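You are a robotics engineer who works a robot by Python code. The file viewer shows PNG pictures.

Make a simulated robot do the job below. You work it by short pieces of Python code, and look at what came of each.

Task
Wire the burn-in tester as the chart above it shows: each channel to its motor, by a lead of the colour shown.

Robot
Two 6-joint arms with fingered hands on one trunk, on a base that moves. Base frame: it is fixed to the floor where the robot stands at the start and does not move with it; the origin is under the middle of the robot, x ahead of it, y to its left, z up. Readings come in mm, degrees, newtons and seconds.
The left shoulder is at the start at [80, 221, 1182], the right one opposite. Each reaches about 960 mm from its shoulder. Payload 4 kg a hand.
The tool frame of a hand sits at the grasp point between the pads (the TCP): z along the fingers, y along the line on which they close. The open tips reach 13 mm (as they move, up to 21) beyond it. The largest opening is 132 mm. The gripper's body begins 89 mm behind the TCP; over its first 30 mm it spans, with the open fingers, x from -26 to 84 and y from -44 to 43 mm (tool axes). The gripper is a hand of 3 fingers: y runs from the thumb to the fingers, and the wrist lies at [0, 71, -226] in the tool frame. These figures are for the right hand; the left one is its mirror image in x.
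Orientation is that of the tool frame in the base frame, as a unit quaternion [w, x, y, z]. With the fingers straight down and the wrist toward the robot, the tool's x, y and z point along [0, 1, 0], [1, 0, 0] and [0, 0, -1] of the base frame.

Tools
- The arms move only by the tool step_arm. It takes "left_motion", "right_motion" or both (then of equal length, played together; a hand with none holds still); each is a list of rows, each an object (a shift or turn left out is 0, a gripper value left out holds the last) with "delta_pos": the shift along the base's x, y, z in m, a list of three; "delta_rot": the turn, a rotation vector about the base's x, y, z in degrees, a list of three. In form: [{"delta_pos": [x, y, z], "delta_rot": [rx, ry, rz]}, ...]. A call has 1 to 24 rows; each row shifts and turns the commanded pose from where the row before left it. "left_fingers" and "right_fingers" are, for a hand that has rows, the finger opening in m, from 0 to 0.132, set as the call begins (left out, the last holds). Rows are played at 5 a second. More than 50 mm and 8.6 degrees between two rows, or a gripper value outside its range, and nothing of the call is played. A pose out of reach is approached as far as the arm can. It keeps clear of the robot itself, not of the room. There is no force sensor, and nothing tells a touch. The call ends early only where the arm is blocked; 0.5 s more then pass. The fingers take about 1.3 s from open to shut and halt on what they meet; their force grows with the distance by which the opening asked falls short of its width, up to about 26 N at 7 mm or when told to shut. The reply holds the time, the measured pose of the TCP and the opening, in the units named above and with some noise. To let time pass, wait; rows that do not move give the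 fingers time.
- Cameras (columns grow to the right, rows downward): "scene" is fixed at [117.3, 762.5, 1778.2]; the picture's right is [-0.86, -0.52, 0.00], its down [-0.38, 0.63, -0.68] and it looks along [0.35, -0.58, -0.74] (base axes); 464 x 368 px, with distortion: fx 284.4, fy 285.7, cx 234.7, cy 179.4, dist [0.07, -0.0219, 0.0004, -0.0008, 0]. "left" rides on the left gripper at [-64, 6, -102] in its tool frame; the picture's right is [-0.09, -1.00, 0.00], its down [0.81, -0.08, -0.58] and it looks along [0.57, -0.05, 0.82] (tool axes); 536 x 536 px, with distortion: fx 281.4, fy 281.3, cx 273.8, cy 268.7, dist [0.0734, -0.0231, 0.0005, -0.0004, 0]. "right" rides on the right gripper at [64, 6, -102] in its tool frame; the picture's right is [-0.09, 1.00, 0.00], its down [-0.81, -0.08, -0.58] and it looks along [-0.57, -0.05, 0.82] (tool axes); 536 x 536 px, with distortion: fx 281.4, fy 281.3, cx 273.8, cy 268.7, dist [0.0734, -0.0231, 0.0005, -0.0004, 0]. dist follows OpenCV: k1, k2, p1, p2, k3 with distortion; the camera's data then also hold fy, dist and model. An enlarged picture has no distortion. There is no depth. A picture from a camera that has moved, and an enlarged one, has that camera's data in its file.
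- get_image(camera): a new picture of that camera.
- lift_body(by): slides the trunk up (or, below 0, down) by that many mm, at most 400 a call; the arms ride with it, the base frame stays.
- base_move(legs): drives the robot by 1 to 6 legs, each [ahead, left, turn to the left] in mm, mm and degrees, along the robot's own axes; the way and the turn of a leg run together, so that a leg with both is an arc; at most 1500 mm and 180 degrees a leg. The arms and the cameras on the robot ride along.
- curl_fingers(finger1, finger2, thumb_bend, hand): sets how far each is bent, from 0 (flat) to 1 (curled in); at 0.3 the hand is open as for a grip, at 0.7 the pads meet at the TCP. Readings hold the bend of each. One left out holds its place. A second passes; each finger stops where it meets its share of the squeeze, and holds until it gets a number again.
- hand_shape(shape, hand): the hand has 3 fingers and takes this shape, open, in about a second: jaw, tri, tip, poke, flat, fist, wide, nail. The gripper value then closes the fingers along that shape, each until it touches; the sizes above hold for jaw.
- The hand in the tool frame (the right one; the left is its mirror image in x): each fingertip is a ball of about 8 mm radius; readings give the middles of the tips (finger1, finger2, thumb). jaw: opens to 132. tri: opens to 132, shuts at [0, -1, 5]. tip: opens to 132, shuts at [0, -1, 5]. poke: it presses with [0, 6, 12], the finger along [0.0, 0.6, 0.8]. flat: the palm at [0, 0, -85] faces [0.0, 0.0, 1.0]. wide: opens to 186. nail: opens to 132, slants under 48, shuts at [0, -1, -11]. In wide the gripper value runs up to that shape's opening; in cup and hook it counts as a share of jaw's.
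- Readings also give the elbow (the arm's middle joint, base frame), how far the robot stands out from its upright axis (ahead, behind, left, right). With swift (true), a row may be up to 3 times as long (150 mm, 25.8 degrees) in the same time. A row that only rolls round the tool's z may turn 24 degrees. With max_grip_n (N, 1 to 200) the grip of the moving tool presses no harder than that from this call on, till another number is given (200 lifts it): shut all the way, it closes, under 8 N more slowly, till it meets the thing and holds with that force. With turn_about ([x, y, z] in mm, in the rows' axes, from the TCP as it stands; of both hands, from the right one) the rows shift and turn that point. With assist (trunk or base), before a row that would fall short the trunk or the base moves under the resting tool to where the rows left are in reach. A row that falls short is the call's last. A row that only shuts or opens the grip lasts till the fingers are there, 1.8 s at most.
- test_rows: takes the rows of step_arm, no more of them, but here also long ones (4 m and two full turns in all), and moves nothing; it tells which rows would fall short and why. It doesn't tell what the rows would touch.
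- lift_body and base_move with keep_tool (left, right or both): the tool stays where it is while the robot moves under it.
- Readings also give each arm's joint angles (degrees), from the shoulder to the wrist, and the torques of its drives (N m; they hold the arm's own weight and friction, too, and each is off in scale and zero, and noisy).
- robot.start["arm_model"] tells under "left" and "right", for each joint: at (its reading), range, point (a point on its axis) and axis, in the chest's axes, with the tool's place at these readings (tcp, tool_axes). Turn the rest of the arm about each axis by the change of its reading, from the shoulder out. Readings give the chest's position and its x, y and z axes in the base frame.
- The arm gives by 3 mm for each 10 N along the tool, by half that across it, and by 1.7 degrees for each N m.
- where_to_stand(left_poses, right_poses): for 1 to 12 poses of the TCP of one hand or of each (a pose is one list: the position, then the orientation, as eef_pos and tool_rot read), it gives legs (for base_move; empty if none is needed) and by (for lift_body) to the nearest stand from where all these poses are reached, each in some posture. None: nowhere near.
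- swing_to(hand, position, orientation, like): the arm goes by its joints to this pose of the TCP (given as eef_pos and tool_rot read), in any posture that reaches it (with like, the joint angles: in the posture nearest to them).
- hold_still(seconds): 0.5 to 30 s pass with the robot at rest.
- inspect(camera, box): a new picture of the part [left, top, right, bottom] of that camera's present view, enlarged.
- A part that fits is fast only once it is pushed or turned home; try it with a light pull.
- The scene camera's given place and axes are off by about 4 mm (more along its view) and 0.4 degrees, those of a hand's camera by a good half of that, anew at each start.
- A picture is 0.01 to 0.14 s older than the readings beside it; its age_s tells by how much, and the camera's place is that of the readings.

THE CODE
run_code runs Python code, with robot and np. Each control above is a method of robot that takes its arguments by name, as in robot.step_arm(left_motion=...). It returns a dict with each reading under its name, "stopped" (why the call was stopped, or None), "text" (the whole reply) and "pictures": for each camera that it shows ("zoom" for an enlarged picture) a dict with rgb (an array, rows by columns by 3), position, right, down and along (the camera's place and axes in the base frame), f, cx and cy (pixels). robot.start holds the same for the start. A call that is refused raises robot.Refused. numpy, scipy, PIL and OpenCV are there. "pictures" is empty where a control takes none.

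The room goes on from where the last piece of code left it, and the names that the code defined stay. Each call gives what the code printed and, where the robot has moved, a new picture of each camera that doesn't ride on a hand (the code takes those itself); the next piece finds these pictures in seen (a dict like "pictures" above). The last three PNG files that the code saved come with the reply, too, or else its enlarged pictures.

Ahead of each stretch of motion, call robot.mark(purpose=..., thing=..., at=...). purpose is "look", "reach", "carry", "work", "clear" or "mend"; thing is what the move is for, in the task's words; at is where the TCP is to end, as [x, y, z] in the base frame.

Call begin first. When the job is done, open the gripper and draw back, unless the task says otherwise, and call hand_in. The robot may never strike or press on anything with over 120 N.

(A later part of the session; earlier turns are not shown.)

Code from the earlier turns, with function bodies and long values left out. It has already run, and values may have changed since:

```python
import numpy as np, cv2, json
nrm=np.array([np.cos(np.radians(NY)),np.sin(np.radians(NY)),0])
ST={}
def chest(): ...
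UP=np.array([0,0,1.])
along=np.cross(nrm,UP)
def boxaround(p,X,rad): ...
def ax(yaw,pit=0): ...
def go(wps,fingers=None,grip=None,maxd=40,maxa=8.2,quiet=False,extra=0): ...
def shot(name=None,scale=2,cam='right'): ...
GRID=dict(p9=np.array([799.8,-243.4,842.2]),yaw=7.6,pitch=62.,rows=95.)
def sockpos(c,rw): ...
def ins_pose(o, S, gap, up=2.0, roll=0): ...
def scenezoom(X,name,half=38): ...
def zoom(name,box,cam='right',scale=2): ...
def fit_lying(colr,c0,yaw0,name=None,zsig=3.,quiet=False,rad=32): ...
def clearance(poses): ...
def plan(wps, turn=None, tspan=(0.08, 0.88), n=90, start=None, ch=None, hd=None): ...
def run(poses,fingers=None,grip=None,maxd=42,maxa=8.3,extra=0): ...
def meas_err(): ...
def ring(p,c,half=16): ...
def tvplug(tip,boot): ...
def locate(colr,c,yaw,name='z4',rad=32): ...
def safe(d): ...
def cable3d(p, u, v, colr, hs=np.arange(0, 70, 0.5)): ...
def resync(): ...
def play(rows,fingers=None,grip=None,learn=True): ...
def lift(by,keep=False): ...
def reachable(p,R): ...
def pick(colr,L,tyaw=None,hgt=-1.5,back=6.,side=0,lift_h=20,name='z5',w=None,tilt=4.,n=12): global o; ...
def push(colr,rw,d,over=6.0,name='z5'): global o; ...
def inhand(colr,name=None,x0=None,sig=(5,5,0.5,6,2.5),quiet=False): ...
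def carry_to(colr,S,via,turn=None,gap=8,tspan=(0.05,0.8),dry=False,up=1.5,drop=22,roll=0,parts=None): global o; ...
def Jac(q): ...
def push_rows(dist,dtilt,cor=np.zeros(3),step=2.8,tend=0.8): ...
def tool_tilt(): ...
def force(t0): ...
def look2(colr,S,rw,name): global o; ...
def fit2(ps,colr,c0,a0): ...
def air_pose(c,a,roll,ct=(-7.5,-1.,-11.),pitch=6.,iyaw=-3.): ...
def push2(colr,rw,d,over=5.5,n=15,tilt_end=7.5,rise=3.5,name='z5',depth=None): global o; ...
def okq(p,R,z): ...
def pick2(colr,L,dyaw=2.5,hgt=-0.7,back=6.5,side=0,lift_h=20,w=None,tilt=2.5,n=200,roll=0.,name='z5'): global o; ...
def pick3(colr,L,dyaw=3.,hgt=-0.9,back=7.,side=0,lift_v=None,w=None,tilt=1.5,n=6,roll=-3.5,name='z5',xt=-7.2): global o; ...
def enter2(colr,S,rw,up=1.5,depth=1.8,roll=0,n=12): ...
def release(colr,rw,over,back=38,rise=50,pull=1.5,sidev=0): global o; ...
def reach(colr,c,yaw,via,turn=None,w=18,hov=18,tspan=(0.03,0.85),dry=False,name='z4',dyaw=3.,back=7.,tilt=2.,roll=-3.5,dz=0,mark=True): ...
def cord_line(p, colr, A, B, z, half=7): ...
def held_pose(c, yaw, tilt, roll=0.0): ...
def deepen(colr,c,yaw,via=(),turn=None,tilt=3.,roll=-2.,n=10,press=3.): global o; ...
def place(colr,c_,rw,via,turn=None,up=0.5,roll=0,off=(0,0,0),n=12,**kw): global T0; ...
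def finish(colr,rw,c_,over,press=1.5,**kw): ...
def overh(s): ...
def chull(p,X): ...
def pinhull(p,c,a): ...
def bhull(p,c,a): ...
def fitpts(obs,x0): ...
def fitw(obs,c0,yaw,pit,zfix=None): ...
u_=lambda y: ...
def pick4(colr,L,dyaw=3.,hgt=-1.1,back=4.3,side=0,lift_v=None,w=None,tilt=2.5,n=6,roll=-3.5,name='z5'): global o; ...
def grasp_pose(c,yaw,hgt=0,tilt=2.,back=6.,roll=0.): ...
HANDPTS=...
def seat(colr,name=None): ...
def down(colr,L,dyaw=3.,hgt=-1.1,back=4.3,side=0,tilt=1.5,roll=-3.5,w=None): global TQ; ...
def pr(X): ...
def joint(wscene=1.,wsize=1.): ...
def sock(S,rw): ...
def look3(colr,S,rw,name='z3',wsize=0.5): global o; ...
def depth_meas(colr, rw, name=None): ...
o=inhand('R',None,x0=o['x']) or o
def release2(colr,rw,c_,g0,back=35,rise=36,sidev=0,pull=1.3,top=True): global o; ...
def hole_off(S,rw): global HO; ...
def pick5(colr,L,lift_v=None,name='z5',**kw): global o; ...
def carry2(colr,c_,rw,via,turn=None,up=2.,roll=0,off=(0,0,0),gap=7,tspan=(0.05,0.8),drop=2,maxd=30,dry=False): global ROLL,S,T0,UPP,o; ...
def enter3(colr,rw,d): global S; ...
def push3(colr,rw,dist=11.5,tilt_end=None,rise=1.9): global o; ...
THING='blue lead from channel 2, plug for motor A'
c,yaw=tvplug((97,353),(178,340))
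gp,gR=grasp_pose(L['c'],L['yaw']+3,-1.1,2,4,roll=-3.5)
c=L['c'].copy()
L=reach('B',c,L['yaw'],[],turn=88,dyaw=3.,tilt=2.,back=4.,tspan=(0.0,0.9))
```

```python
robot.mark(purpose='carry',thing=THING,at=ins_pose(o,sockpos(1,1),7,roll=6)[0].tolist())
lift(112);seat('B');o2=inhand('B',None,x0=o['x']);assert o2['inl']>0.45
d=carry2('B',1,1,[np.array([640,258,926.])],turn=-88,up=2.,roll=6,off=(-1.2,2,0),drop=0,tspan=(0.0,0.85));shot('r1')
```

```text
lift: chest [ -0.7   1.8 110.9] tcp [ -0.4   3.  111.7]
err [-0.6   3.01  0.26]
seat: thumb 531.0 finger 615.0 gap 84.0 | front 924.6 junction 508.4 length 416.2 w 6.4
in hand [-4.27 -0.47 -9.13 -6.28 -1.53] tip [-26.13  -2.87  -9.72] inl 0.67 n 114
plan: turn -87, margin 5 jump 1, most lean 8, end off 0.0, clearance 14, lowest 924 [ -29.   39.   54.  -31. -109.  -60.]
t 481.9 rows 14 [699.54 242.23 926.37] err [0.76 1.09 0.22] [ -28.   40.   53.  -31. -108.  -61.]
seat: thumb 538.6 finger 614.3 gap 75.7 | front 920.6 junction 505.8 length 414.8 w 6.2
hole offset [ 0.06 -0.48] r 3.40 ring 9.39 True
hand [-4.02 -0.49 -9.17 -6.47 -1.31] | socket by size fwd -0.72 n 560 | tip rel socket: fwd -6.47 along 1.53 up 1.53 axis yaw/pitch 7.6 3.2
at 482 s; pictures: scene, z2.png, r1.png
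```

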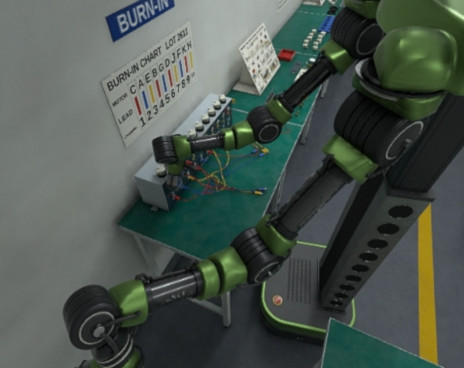

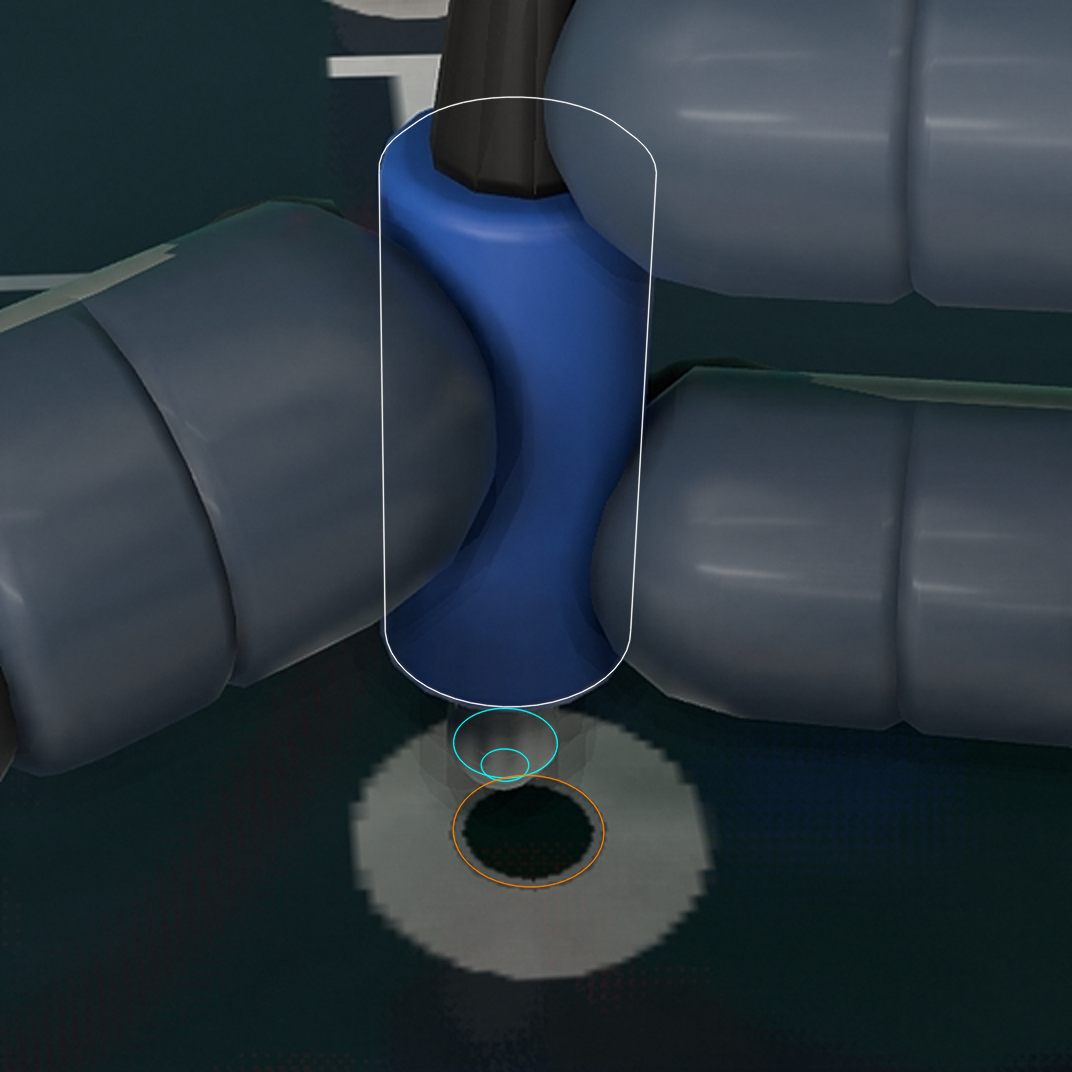

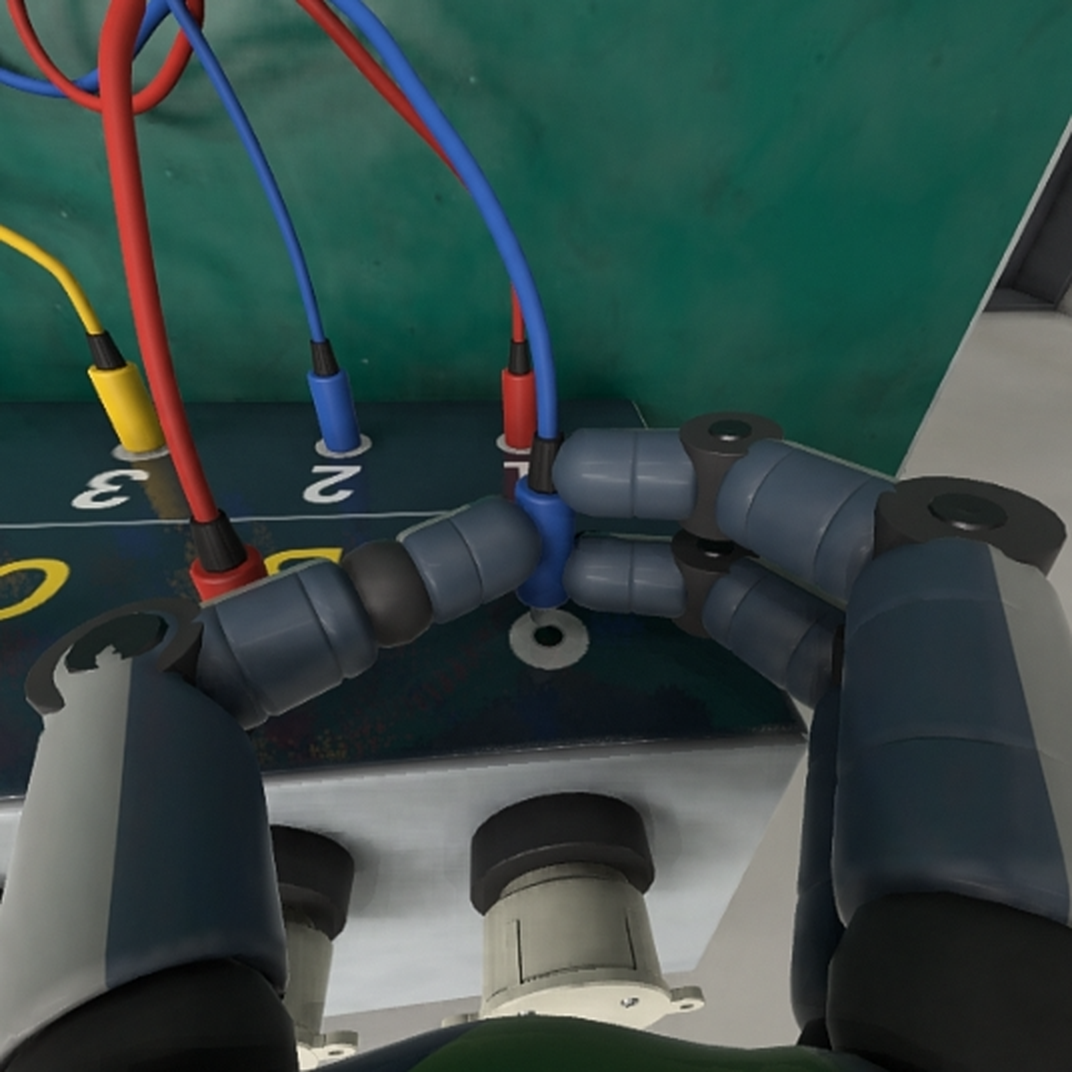

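```python
s=enter3('B',1,d)
```

```text
hand [-4.05 -0.49 -9.11 -6.39 -1.44] | socket by size fwd 0.10 n 485 | tip rel socket: fwd -2.03 along -0.23 up 0.34 axis yaw/pitch 7.7 2.1
seat: thumb 542.6 finger 613.4 gap 70.9 | front 915.8 junction 502.1 length 413.7 w 6.2
force fwd 9.5 along -4.9 up -3.6, moment about left 1.67
at 483 s; pictures: scene, z3.png, z4.png
```

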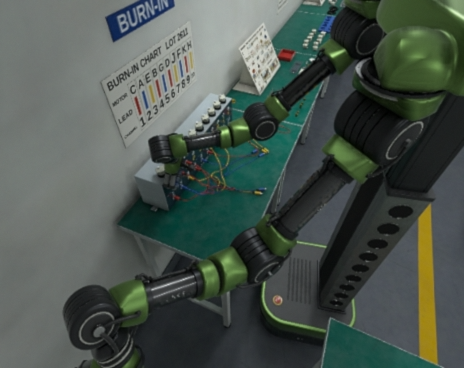

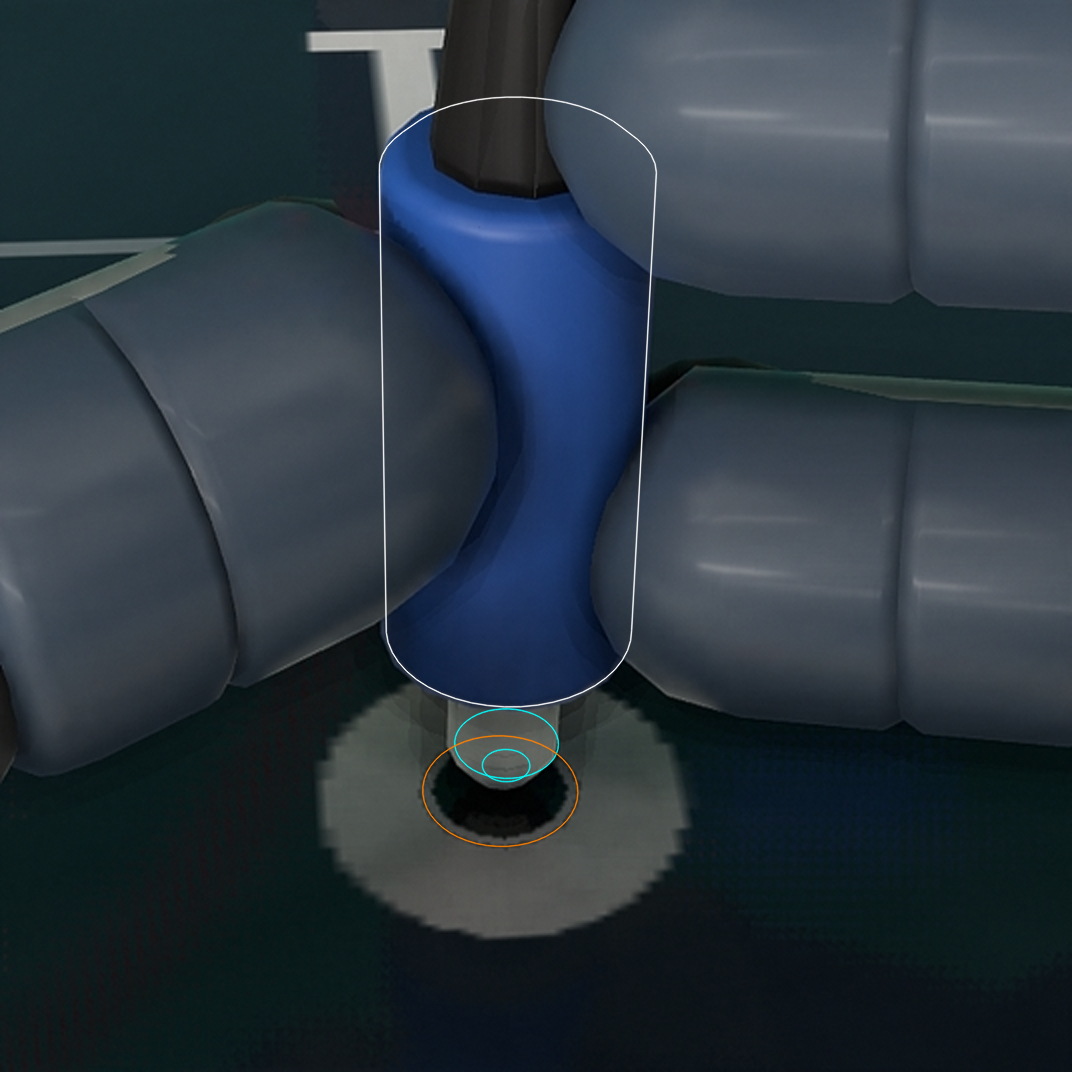

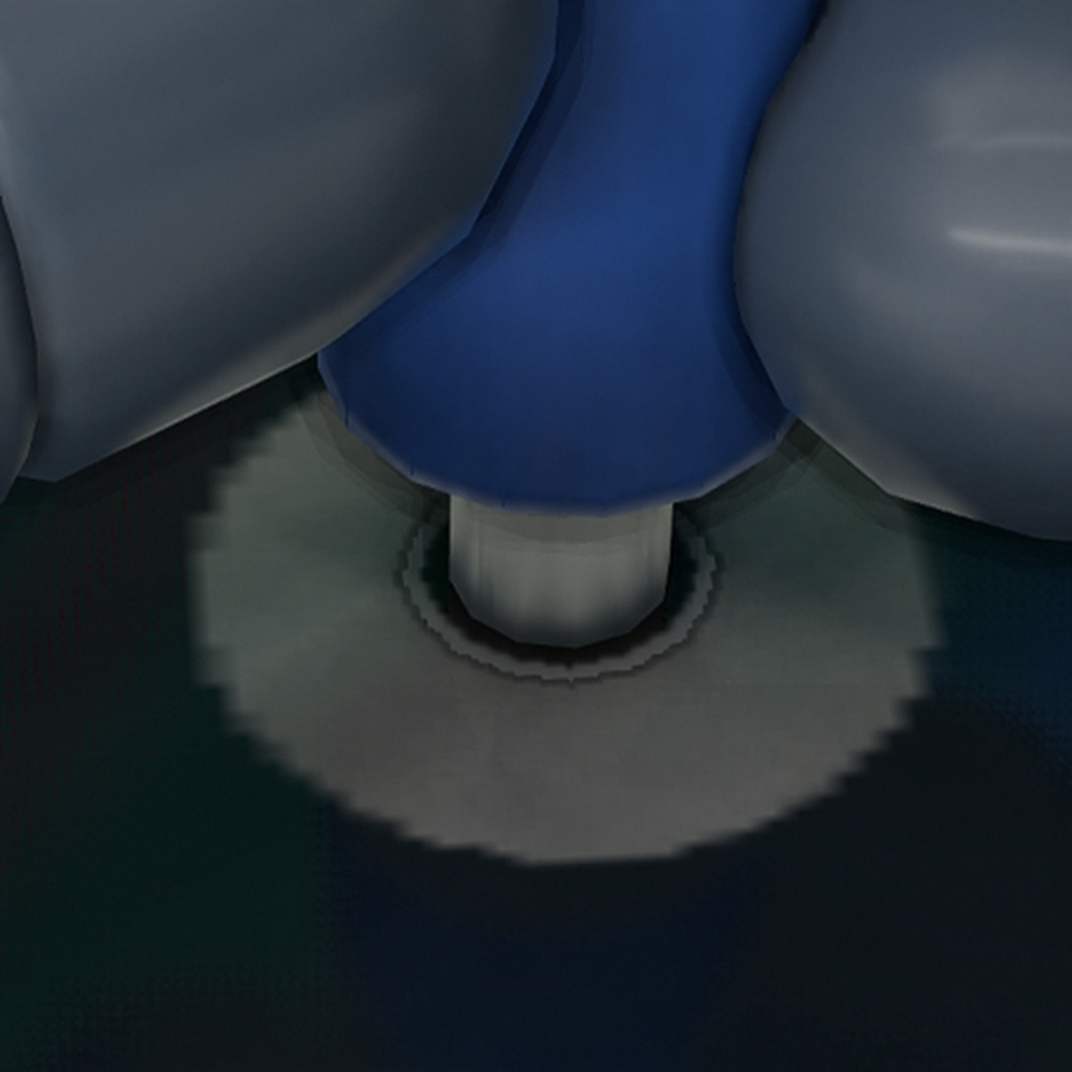

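```python
print(tool_tilt());g=push3('B',1,dist=12)
```

```text
0.68099072474756
lag 3.9
force fwd 13.9 along -1.8 up -1.7, moment about left 0.91
seat: thumb 533.3 finger 601.1 gap 67.9 | front 880.7 junction 488.8 length 392.0 w 5.5
in hand [-2.01 -0.37 -8.69 -6.89  4.59] tip [-23.78  -3.    -6.93] inl 0.66 n 109
gap 0.70 (edge -0.10, contrast 5.74)
at 485 s; pictures: scene, z5.png
```

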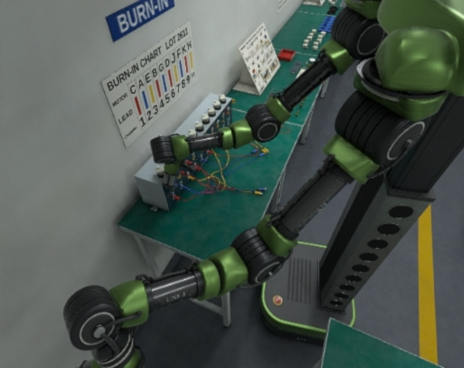

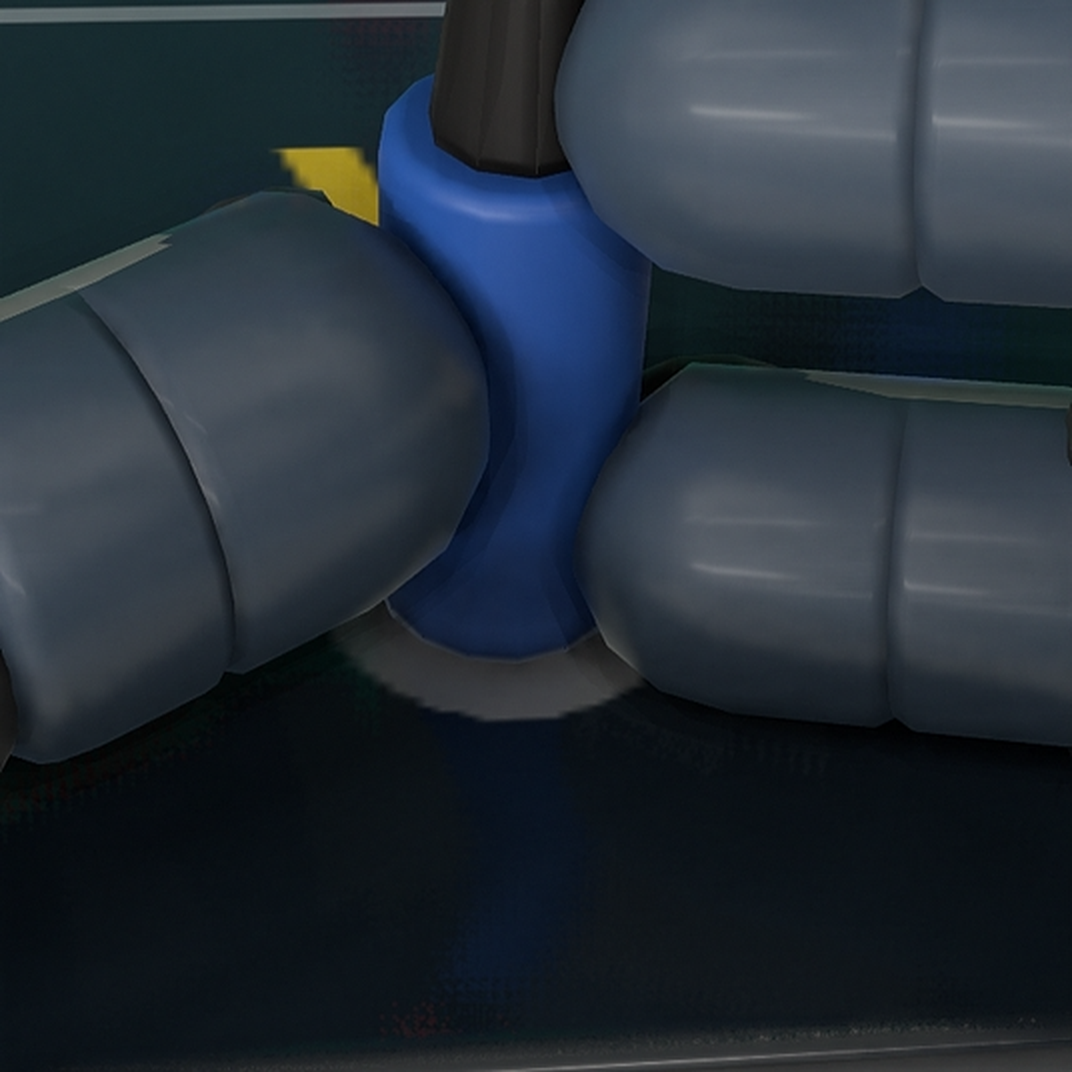

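```python
release2('B',1,1,g,back=38,rise=38,sidev=0);shot('r1')
```

```text
force fwd -3.3 along 6.1 up 2.6, moment about left -1.03
gap 0.75 (edge 0.05, contrast 5.48)
t 488.6 cmd [677.25 240.08 965.43] meas-cmd [-1.15  0.12  0.97] [-0.32 -0.79  0.26] w 21.2
at 489 s; pictures: scene, z5.png, top.png, r1.png
```

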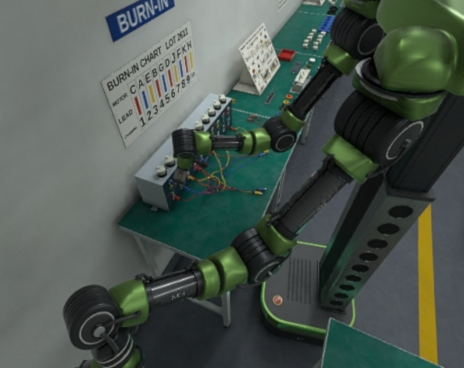

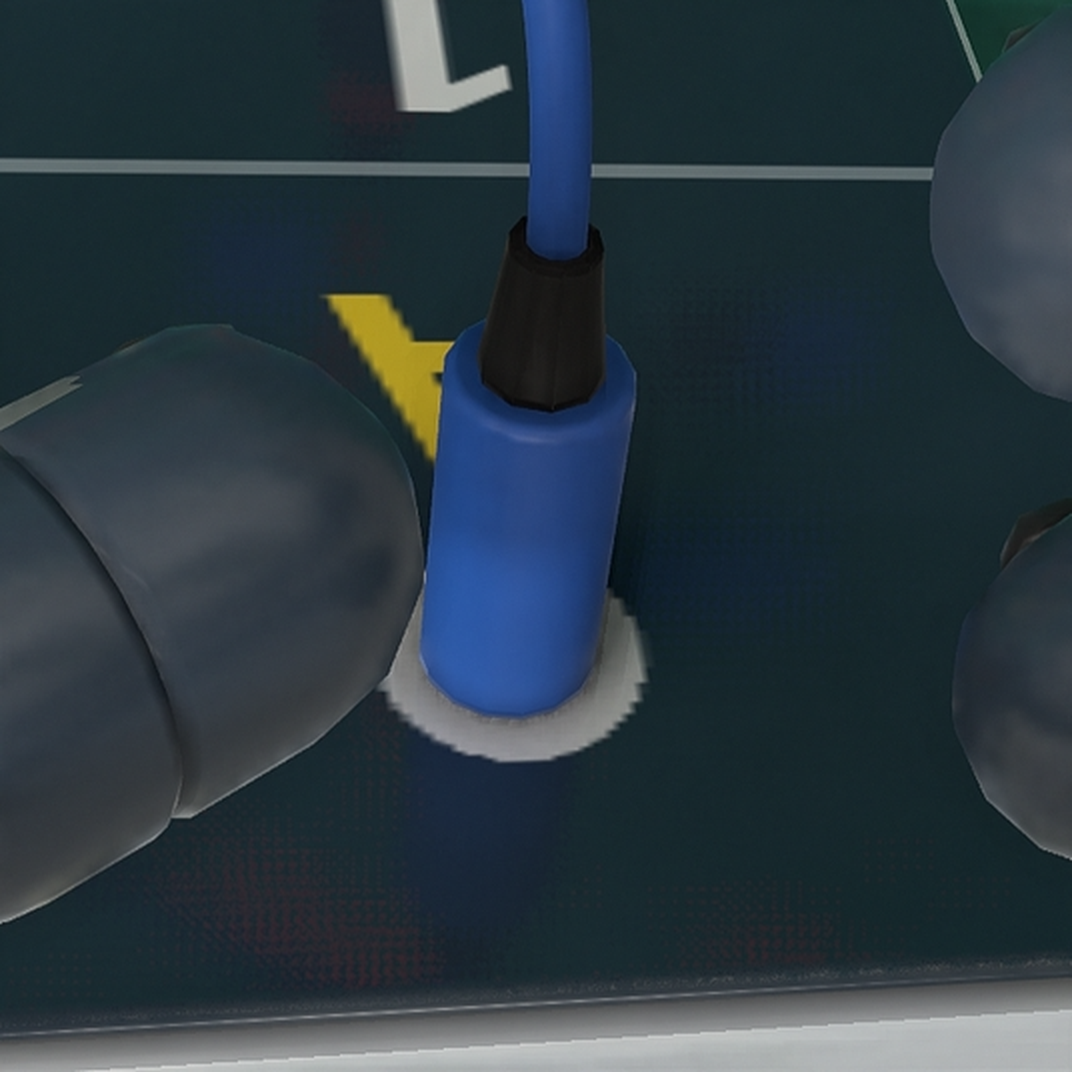

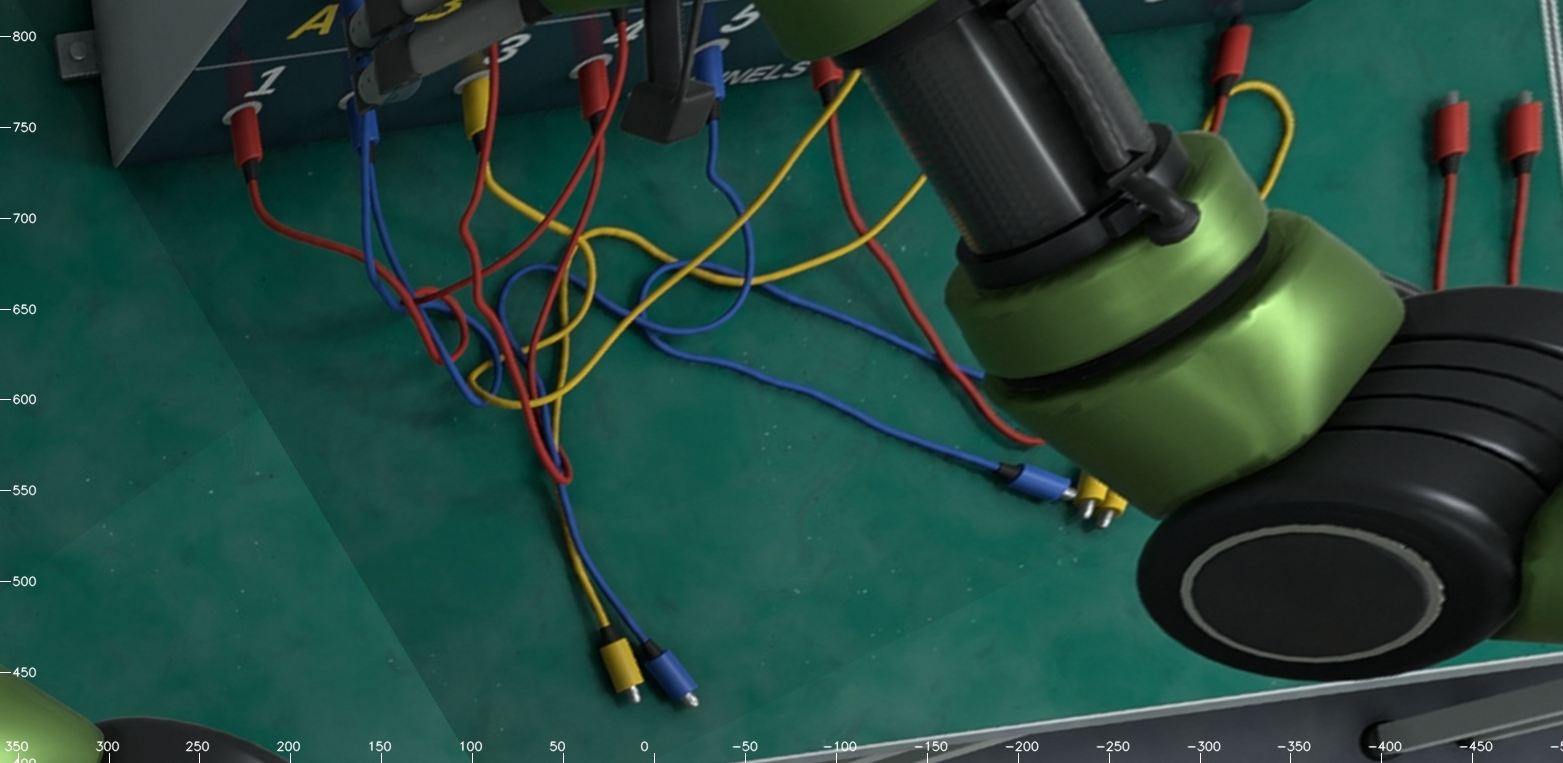

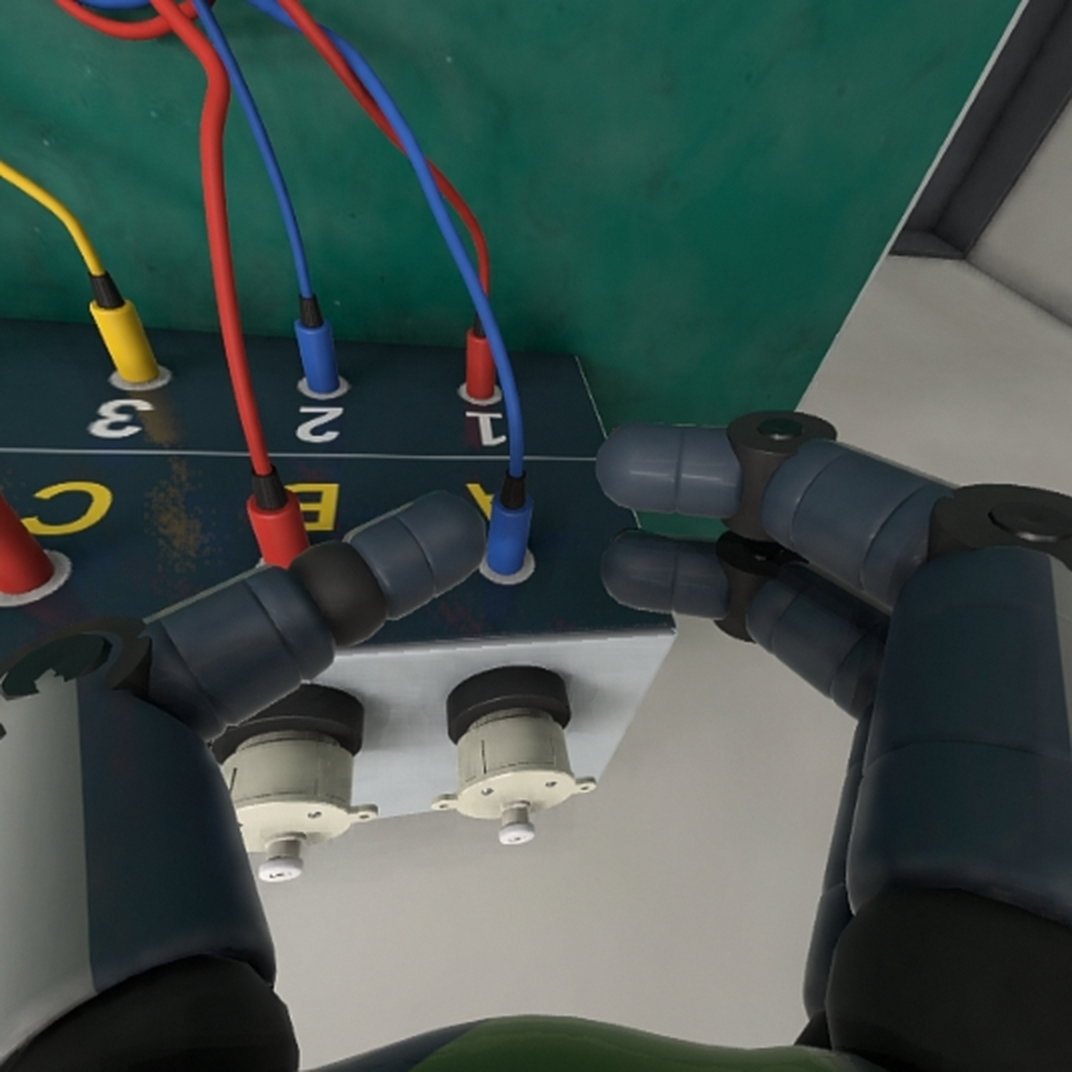

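```python
THING='red lead from channel 6, plug for motor D'
scenezoom(np.array([790,-316,805.]),'z1',half=10)
c,yaw=tvplug((1240,10),(1222,97));print(c,yaw,(sockpos(10,0)-c)@nrm)
ch0,hd0=chest()
for dy in (10,14,18,22):
  for tilt in (2,5):
    gp,gR=grasp_pose(c,yaw+dy,-1.1,tilt,4,roll=-3.5)
    print(dy,tilt,np.round(clearance([(gp,gR)]),1),[okq(gp,gR,z) for z in range(1430,1540,15)])
for gap in (25,2,-14):
    pp,pR=ins_pose(dict(at=np.array([-0.995,-0.1,0]),tipt=np.array([-26.,-2.8,-9.])),sockpos(4,1),gap,up=2.,roll=0);print(gap,[okq(pp,pR,z) for z in range(1430,1540,15)])
```

```text
[ 791.06 -317.15  805.5 ] -11.689369175439163 17.355371635910913
10 2 [  0.  797.5] [' 60/ -80 ', ' 56/ -78 ', ' 51/ -75 ', ' 47/ -73 ', ' 41/ -70 ', ' 33/ -67!', ' 19/ -62!', '   --   ']
10 5 [  0.  796.9] [' 63/ -78 ', ' 59/ -76 ', ' 55/ -74 ', ' 51/ -72 ', ' 45/ -69 ', ' 39/ -66 ', ' 30/ -63!', '   --   ']
14 2 [  0.  797.5] [' 61/ -77 ', ' 58/ -75 ', ' 53/ -73 ', ' 49/ -71 ', ' 43/ -68 ', ' 36/ -65!', ' 26/ -61!', '   --   ']
14 5 [  0.  796.9] [' 65/ -76 ', ' 61/ -74 ', ' 57/ -71 ', ' 53/ -69 ', ' 47/ -67 ', ' 42/ -64 ', ' 34/ -61!', ' 21/ -56!']
18 2 [  0.  797.5] [' 63/ -75 ', ' 59/ -73 ', ' 55/ -71 ', ' 51/ -68 ', ' 46/ -66 ', ' 39/ -63 ', ' 31/ -59!', '   --   ']
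18 5 [  0.  796.9] [' 66/ -73 ', ' 62/ -71 ', ' 59/ -69 ', ' 54/ -67 ', ' 50/ -64 ', ' 44/ -62 ', ' 37/ -59!', ' 27/ -55!']
22 2 [  0.  797.5] [' 65/ -72 ', ' 61/ -70 ', ' 57/ -68 ', ' 53/ -66 ', ' 48/ -63 ', ' 42/ -61 ', ' 34/ -57!', ' 22/ -53!']
22 5 [  0.  796.9] [' 67/ -70 ', ' 64/ -68 ', ' 60/ -66 ', ' 56/ -64 ', ' 51/ -62 ', ' 46/ -59 ', ' 40/ -56 ', ' 31/ -53!']
25 [' 85/-115!', ' 83/-113!', ' 81/-112!', ' 78/-110 ', ' 76/-108 ', ' 73/-106 ', ' 70/-104 ', ' 67/-102 ']
2 [' 80/-113!', ' 78/-111!', ' 75/-110 ', ' 73/-108 ', ' 70/-106 ', ' 68/-104 ', ' 65/-102 ', ' 62/-100 ']
-14 [' 76/-112!', ' 74/-110 ', ' 72/-108 ', ' 69/-106 ', ' 66/-104 ', ' 64/-102 ', ' 60/-100 ', ' 57/ -98 ']
at 489 s; pictures: z1.png
```

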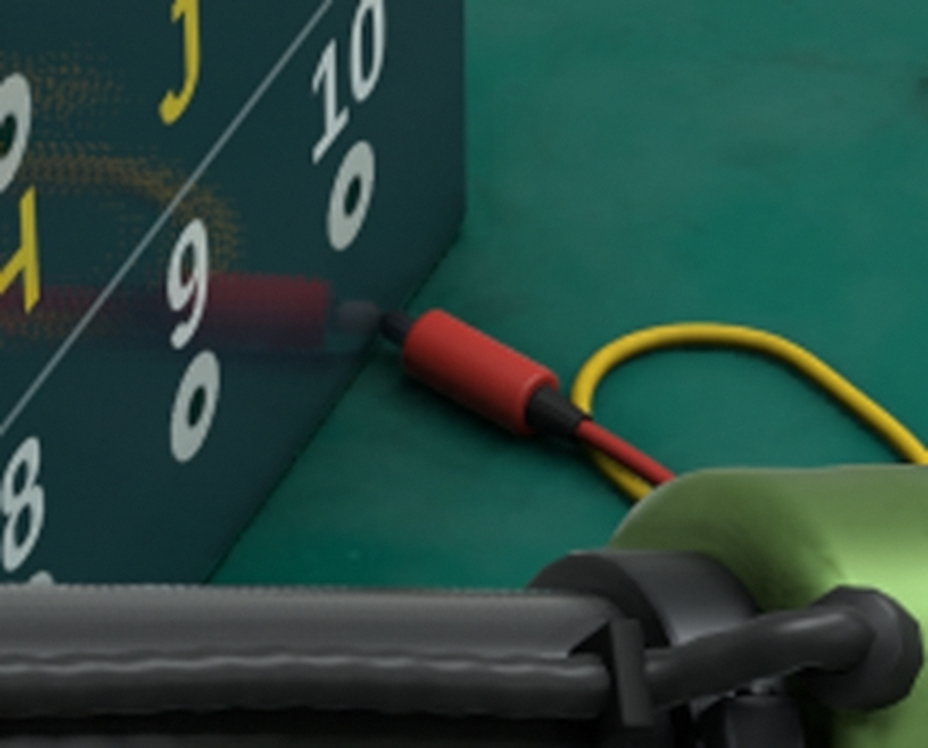

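```python
c2=c-nrm*3.6
for dy in (10,14,18,22):
  for tilt in (2,4,6,8):
    gp,gR=grasp_pose(c2,yaw+dy,-1.1,tilt,4,roll=-3.5)
    X=gp+HANDPTS@gR.T;dd=(X-GRID['p9'])@nrm;k=np.argmax(np.where(X[:,2]<967,dd,-1e9))
    print(dy,tilt,np.round(clearance([(gp,gR)]),1),HANDPTS[k],'%.1f'%dd[k])
print((GRID['p9']-sockpos(10,0))@nrm)
```

```text
10 2 [  0.  797.5] [-25.  68. -50.] 9.7
10 4 [  0.  797.1] [-25.  68. -50.] 8.3
10 6 [  0.  796.7] [-25.  68. -50.] 6.8
10 8 [  0.  796.3] [-25.  68. -50.] 5.2
14 2 [  0.  797.5] [ -36.    0. -115.] 7.8
14 4 [  0.  797.1] [-30.   0.  -6.] 5.0
14 6 [  0.  796.7] [-30.   0.  -6.] 5.0
14 8 [  0.  796.3] [-30.   0.  -6.] 5.0
18 2 [  0.  797.5] [ -36.    0. -115.] 7.4
18 4 [  0.  797.1] [-30.   0.  -6.] 5.1
18 6 [  0.  796.7] [-30.   0.  -6.] 5.1
18 8 [  0.  796.3] [-30.   0.  -6.] 5.1
22 2 [  0.  797.5] [ -36.    0. -115.] 6.9
22 4 [  0.  797.1] [-30.   0.  -6.] 5.1
22 6 [  0.  796.7] [-30.   0.  -6.] 5.1
22 8 [  0.  796.3] [-30.   0.  -6.] 5.0
-2.5920825312064726e-14
at 489 s; pictures: none, as the robot has not moved
```

```python
print(HANDPTS)
HP=np.array([h for h in HANDPTS if not (h[0]==-30 and h[1]==0)])
for dy in (14,18,22):
  for tilt in (2,4,6,8):
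    gp,gR=grasp_pose(c2,yaw+dy,-1.1,tilt,4,roll=-3.5)
    X=gp+HP@gR.T;dd=np.where(X[:,2]<967,(X-GRID['p9'])@nrm,-99);k=np.argsort(-dd)[:3]
    print(dy,tilt,[(HP[j].tolist(),round(dd[j],1)) for j in k])
```

```text
[[  12.   19.   -3.]
 [ -12.   19.   -3.]
 [   0.  -19.   -3.]
 [  22.   45.  -12.]
 [ -22.   45.  -12.]
 [   0.  -45.  -18.]
 [  25.   68.  -50.]
 [ -25.   68.  -50.]
 [  12.  -72.  -50.]
 [ -12.  -72.  -50.]
 [  84.  -10.  -92.]
 [  84.   22.  -92.]
 [ -36.    0. -115.]
 [ -28.   45.  -90.]
 [ -28.  -45.  -90.]
 [ -50.   71. -226.]
 [  50.   71. -226.]
 [   0.  125. -226.]
 [ -30.    0.   -6.]]
14 2 [([-36.0, 0.0, -115.0], np.float64(7.8)), ([-25.0, 68.0, -50.0], np.float64(5.0)), ([-28.0, 45.0, -90.0], np.float64(4.7))]
14 4 [([-36.0, 0.0, -115.0], np.float64(4.1)), ([-25.0, 68.0, -50.0], np.float64(3.5)), ([-28.0, 45.0, -90.0], np.float64(1.8))]
14 6 [([-25.0, 68.0, -50.0], np.float64(2.0)), ([-22.0, 45.0, -12.0], np.float64(0.7)), ([-36.0, 0.0, -115.0], np.float64(0.3))]
14 8 [([-25.0, 68.0, -50.0], np.float64(0.5)), ([-22.0, 45.0, -12.0], np.float64(0.4)), ([-36.0, 0.0, -115.0], np.float64(-3.6))]
18 2 [([-36.0, 0.0, -115.0], np.float64(7.4)), ([-28.0, 45.0, -90.0], np.float64(1.3)), ([-25.0, 68.0, -50.0], np.float64(0.2))]
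18 4 [([-36.0, 0.0, -115.0], np.float64(3.7)), ([-25.0, 68.0, -50.0], np.float64(-1.3)), ([-28.0, 45.0, -90.0], np.float64(-1.6))]
18 6 [([-36.0, 0.0, -115.0], np.float64(-0.2)), ([-22.0, 45.0, -12.0], np.float64(-2.4)), ([-25.0, 68.0, -50.0], np.float64(-2.9))]
18 8 [([-22.0, 45.0, -12.0], np.float64(-2.7)), ([-36.0, 0.0, -115.0], np.float64(-4.0)), ([-25.0, 68.0, -50.0], np.float64(-4.4))]
22 2 [([-36.0, 0.0, -115.0], np.float64(6.9)), ([-28.0, -45.0, -90.0], np.float64(2.0)), ([-28.0, 45.0, -90.0], np.float64(-2.2))]
22 4 [([-36.0, 0.0, -115.0], np.float64(3.2)), ([-28.0, -45.0, -90.0], np.float64(-0.9)), ([-28.0, 45.0, -90.0], np.float64(-5.1))]
22 6 [([-36.0, 0.0, -115.0], np.float64(-0.7)), ([-28.0, -45.0, -90.0], np.float64(-3.8)), ([-22.0, 45.0, -12.0], np.float64(-5.6))]
22 8 [([-36.0, 0.0, -115.0], np.float64(-4.5)), ([-22.0, 45.0, -12.0], np.float64(-5.9)), ([-28.0, -45.0, -90.0], np.float64(-6.7))]
at 489 s; pictures: none, as the robot has not moved
```

```python
c3=c-nrm*5.5
gp,gR=grasp_pose(c3,yaw+18,22,6,4,roll=-3.5);gp=gp-nrm*6
robot.mark(purpose='reach',thing=THING,at=grasp_pose(c3,yaw+18,0,6,4,roll=-3.5)[0].tolist())
lift(28)
ps=plan([np.array([665,120,995.]),np.array([690,-150,975.]),np.array([745,-300,890.]),(gp,gR)],tspan=(0.1,0.8))
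run(ps,fingers=21,grip=200,extra=1,maxd=48)
L=locate('R',c3,yaw,'z4');print(meas_err());shot('r1');print((sockpos(10,0)-L['c'])@nrm)
```

```text
lift: chest [-0.1 -0.4 29.3] tcp [ 0.   0.9 27.2]
err [-0.89  1.55  0.19]
plan: turn -12, margin 5 jump 3, most lean 17, end off 0.0, clearance 3, lowest 820 [ 28.  17.  65. -44. -70. -90.]
t 494.1 rows 14 cmd [ 776.57 -319.22  819.24] meas-cmd [ 0.23 -0.78 -0.64] [-0.18 -0.13  0.39] w 21.2 [ 28.  16.  66. -44. -70. -91.]
lying [ 788.68 -311.85  806.33] yaw -10.4 dr 0.16 inl 0.80 n 189 in tool [-11.47   6.77  13.79]
[ 0.22 -0.34 -0.81]
19.013906847730826
at 494 s; pictures: scene, z4.png, r1.png
```

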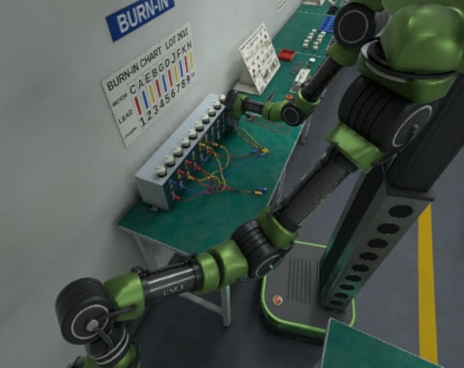

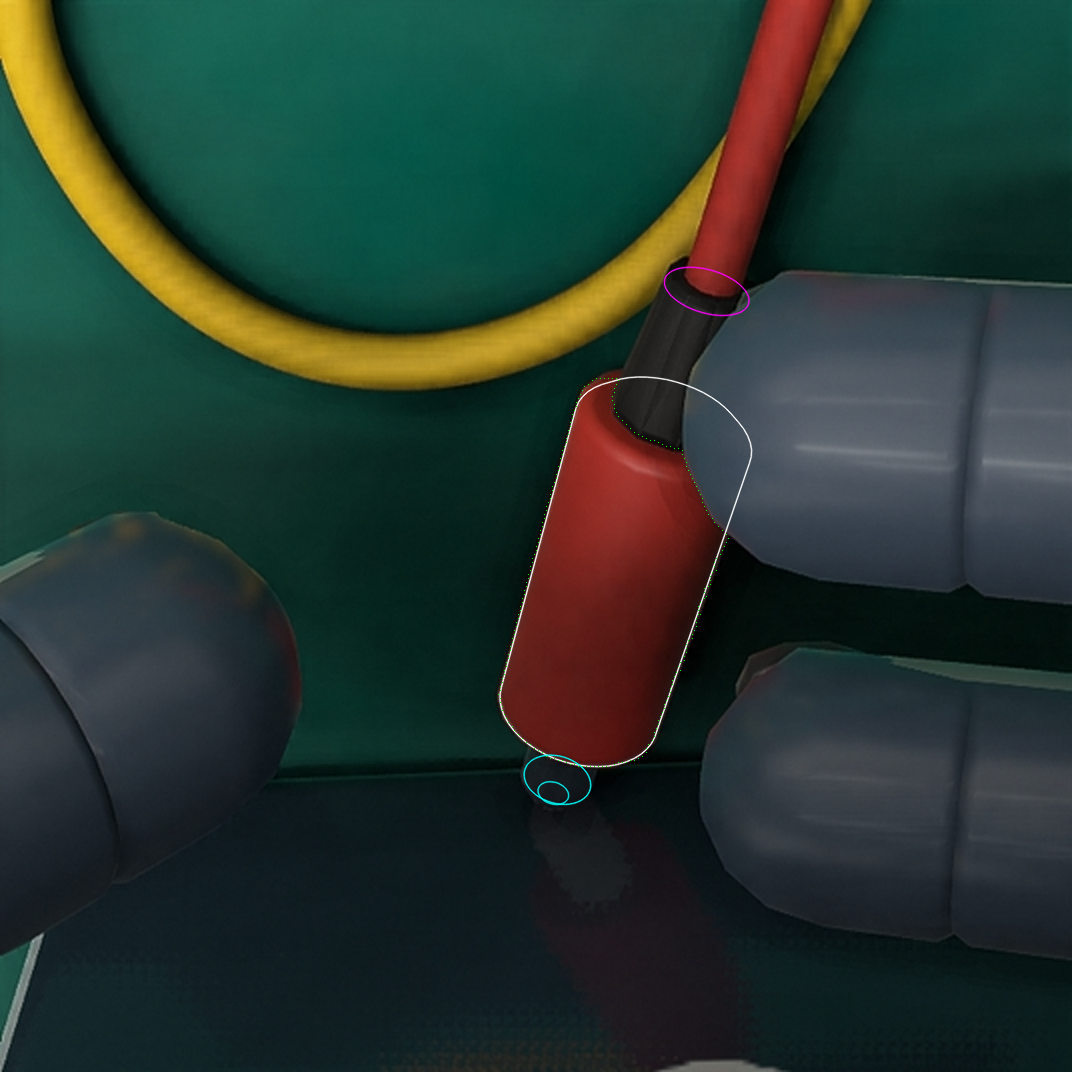

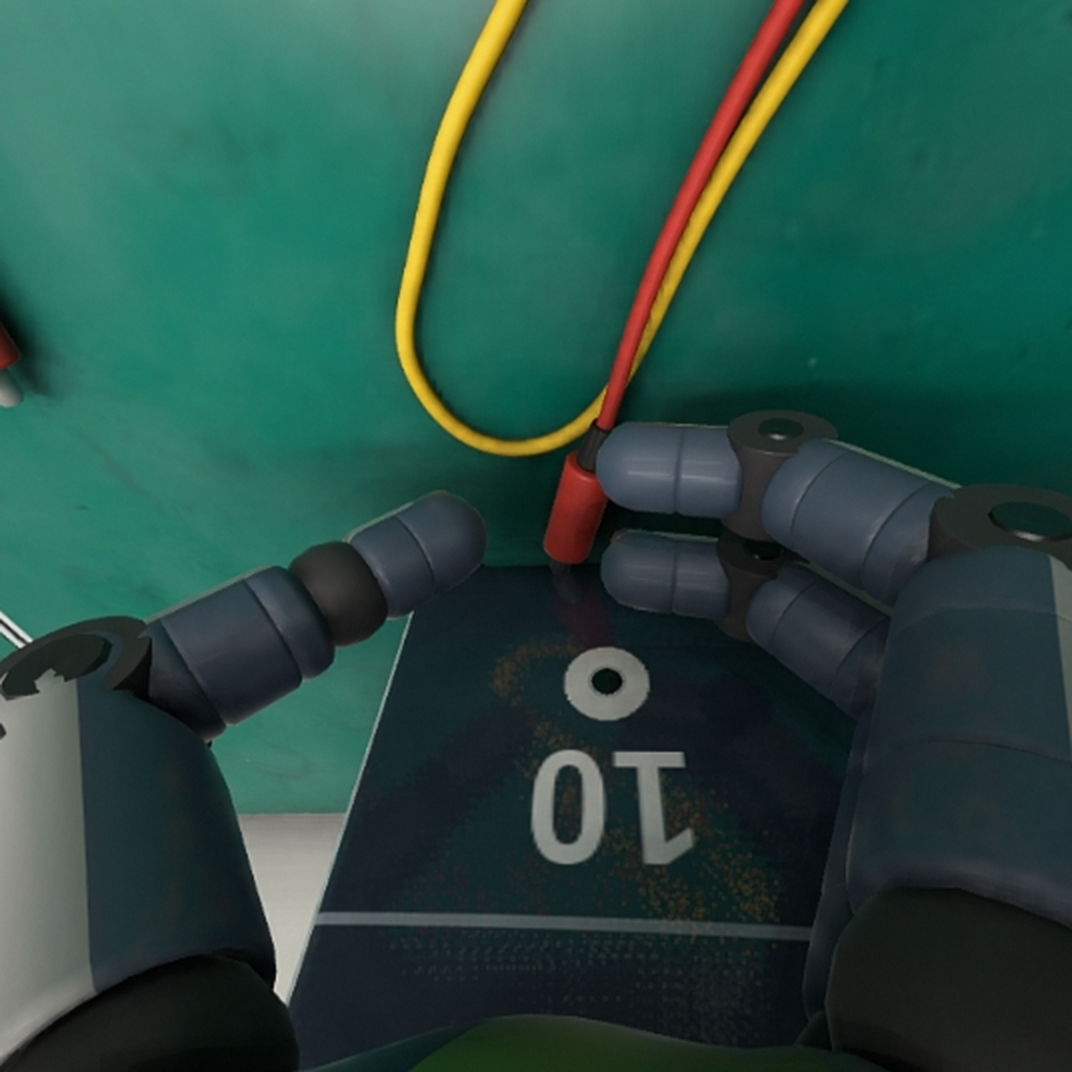

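```python
b=shot();p=zoom(None,boxaround(b,sockpos(10,0),22));r_=ring(p,sockpos(10,0));print(r_, r_[0]-sockpos(10,0))
m=sock(sockpos(10,0),0);print(m[0]-sockpos(10,0),(m[0]-sockpos(10,0))@nrm)
Lf=fit_lying('R',L['c'],L['yaw'],None,zsig=3.0);print(Lf)
```

```text
(array([ 806.87, -304.41,  842.96]), np.float64(9.059349556248106), 547) [-0.13  0.95  1.56]
[ 1.86  1.09 -0.28] 1.9859249597178357
lying [ 786.08 -311.82  809.17] yaw -10.6 dr 0.03 inl 0.90 n 214 in tool [-9.19  6.91 10.69]
{'c': array([ 786.08, -311.82,  809.17]), 'a': array([ 0.98, -0.18,  0.  ]), 'yaw': np.float64(-10.646204986864177), 'inl': np.float64(0.895397489539749), 'ct': array([-9.19,  6.91, 10.69]), 'p': {'position': array([ 703.04, -315.03,  914.61]), 'right': array([-0.02,  1.  , -0.05]), 'down': array([0.75, 0.05, 0.66]), 'along': array([ 0.66, -0.03, -0.75]), 'f': 1010.9, 'cx': 214.0, 'cy': 320.1, 'age_s': 0.022, 'rgb': array([[[28, 93, 79],
        [29, 94, 80],
        [27, 93, 79],
        ...,
        [12, 70, 58],
        [14, 72, 60],
        [15, 73, 60]],

       [[31, 95, 81],
        [28, 92, 78],
        [30, 95, 81],
        ...,
        [15, 73, 61],
        [16, 75, 62],
        [16, 75, 62]],

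       [[27, 89, 76],
        [28, 90, 76],
        [28, 91, 77],
        ...,
        [14, 72, 61],
        [16, 75, 63],
        [15, 76, 63]],

       ...,

       [[17, 38, 40],
        [18, 39, 41],
        [18, 39, 41],
        ...,
        [ 8, 29, 29],
        [ 9, 30, 30],
        [ 9, 31, 29]],

       [[18, 39, 42],
        [18, 40, 42],
        [19, 40, 42],
        ...,
        [ 8, 29, 28],
        [ 8, 29, 29],
        [11, 31, 30]],

       [[20, 40, 44],
        [19, 40, 43],
        [19, 41, 43],
        ...,
        [ 7, 27, 27],
        [10, 30, 30],
        [ 9, 28, 28]]], shape=(536, 536, 3), dtype=uint8)}}
at 494 s; pictures: 2083_zoom.png, 2086_zoom.png, 2089_zoom.png
```

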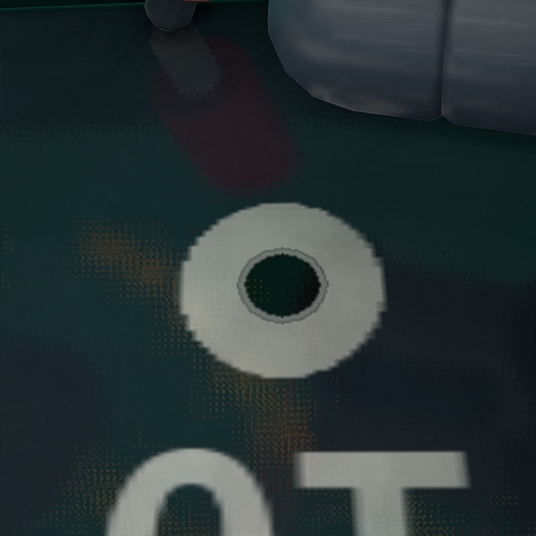

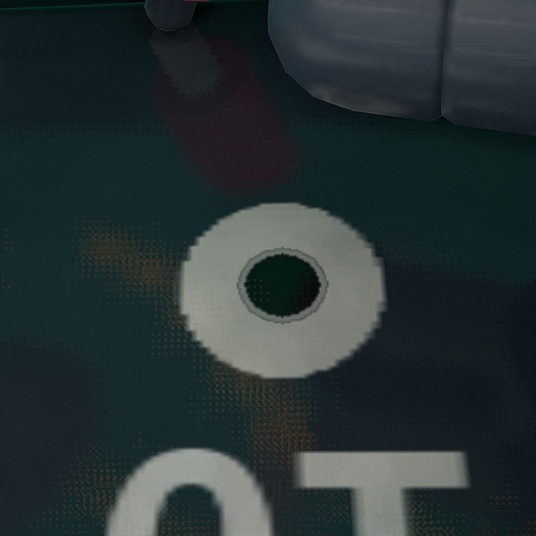

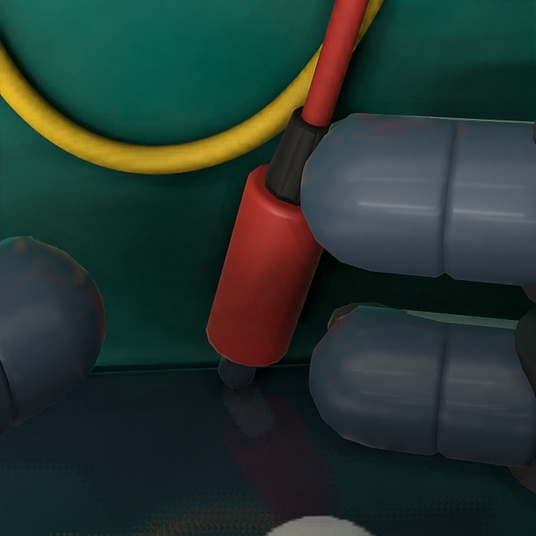

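```python
cg=np.array([787.9,-311.8,805.5]);gp,gR=grasp_pose(cg+0.5*along,7.0,-0.6,6,4.8,roll=-3.5)
X=gp+HP@gR.T;dd=np.where(X[:,2]<967,(X-GRID['p9'])@nrm-2,-99);print(dd.max(),gp)
go([(gp+UP*14-nrm*2,gR),(gp+UP*4.5,gR)],maxd=8,quiet=True);TQ=list(ST['right_joint torques'])
e=meas_err();L2=fit_lying('R',cg-UP*(e[2]-1),-10.5,'z3',zsig=1.0);print(e)
```

```text
-1.8625658576717494 [ 784.09 -312.98  796.64]
lying [ 787.24 -312.73  807.24] yaw -11.1 dr 0.20 inl 0.84 n 215 in tool [-3.77 -0.51 -5.72]
[0.82 1.67 0.44]
at 495 s; pictures: scene, z3.png
```

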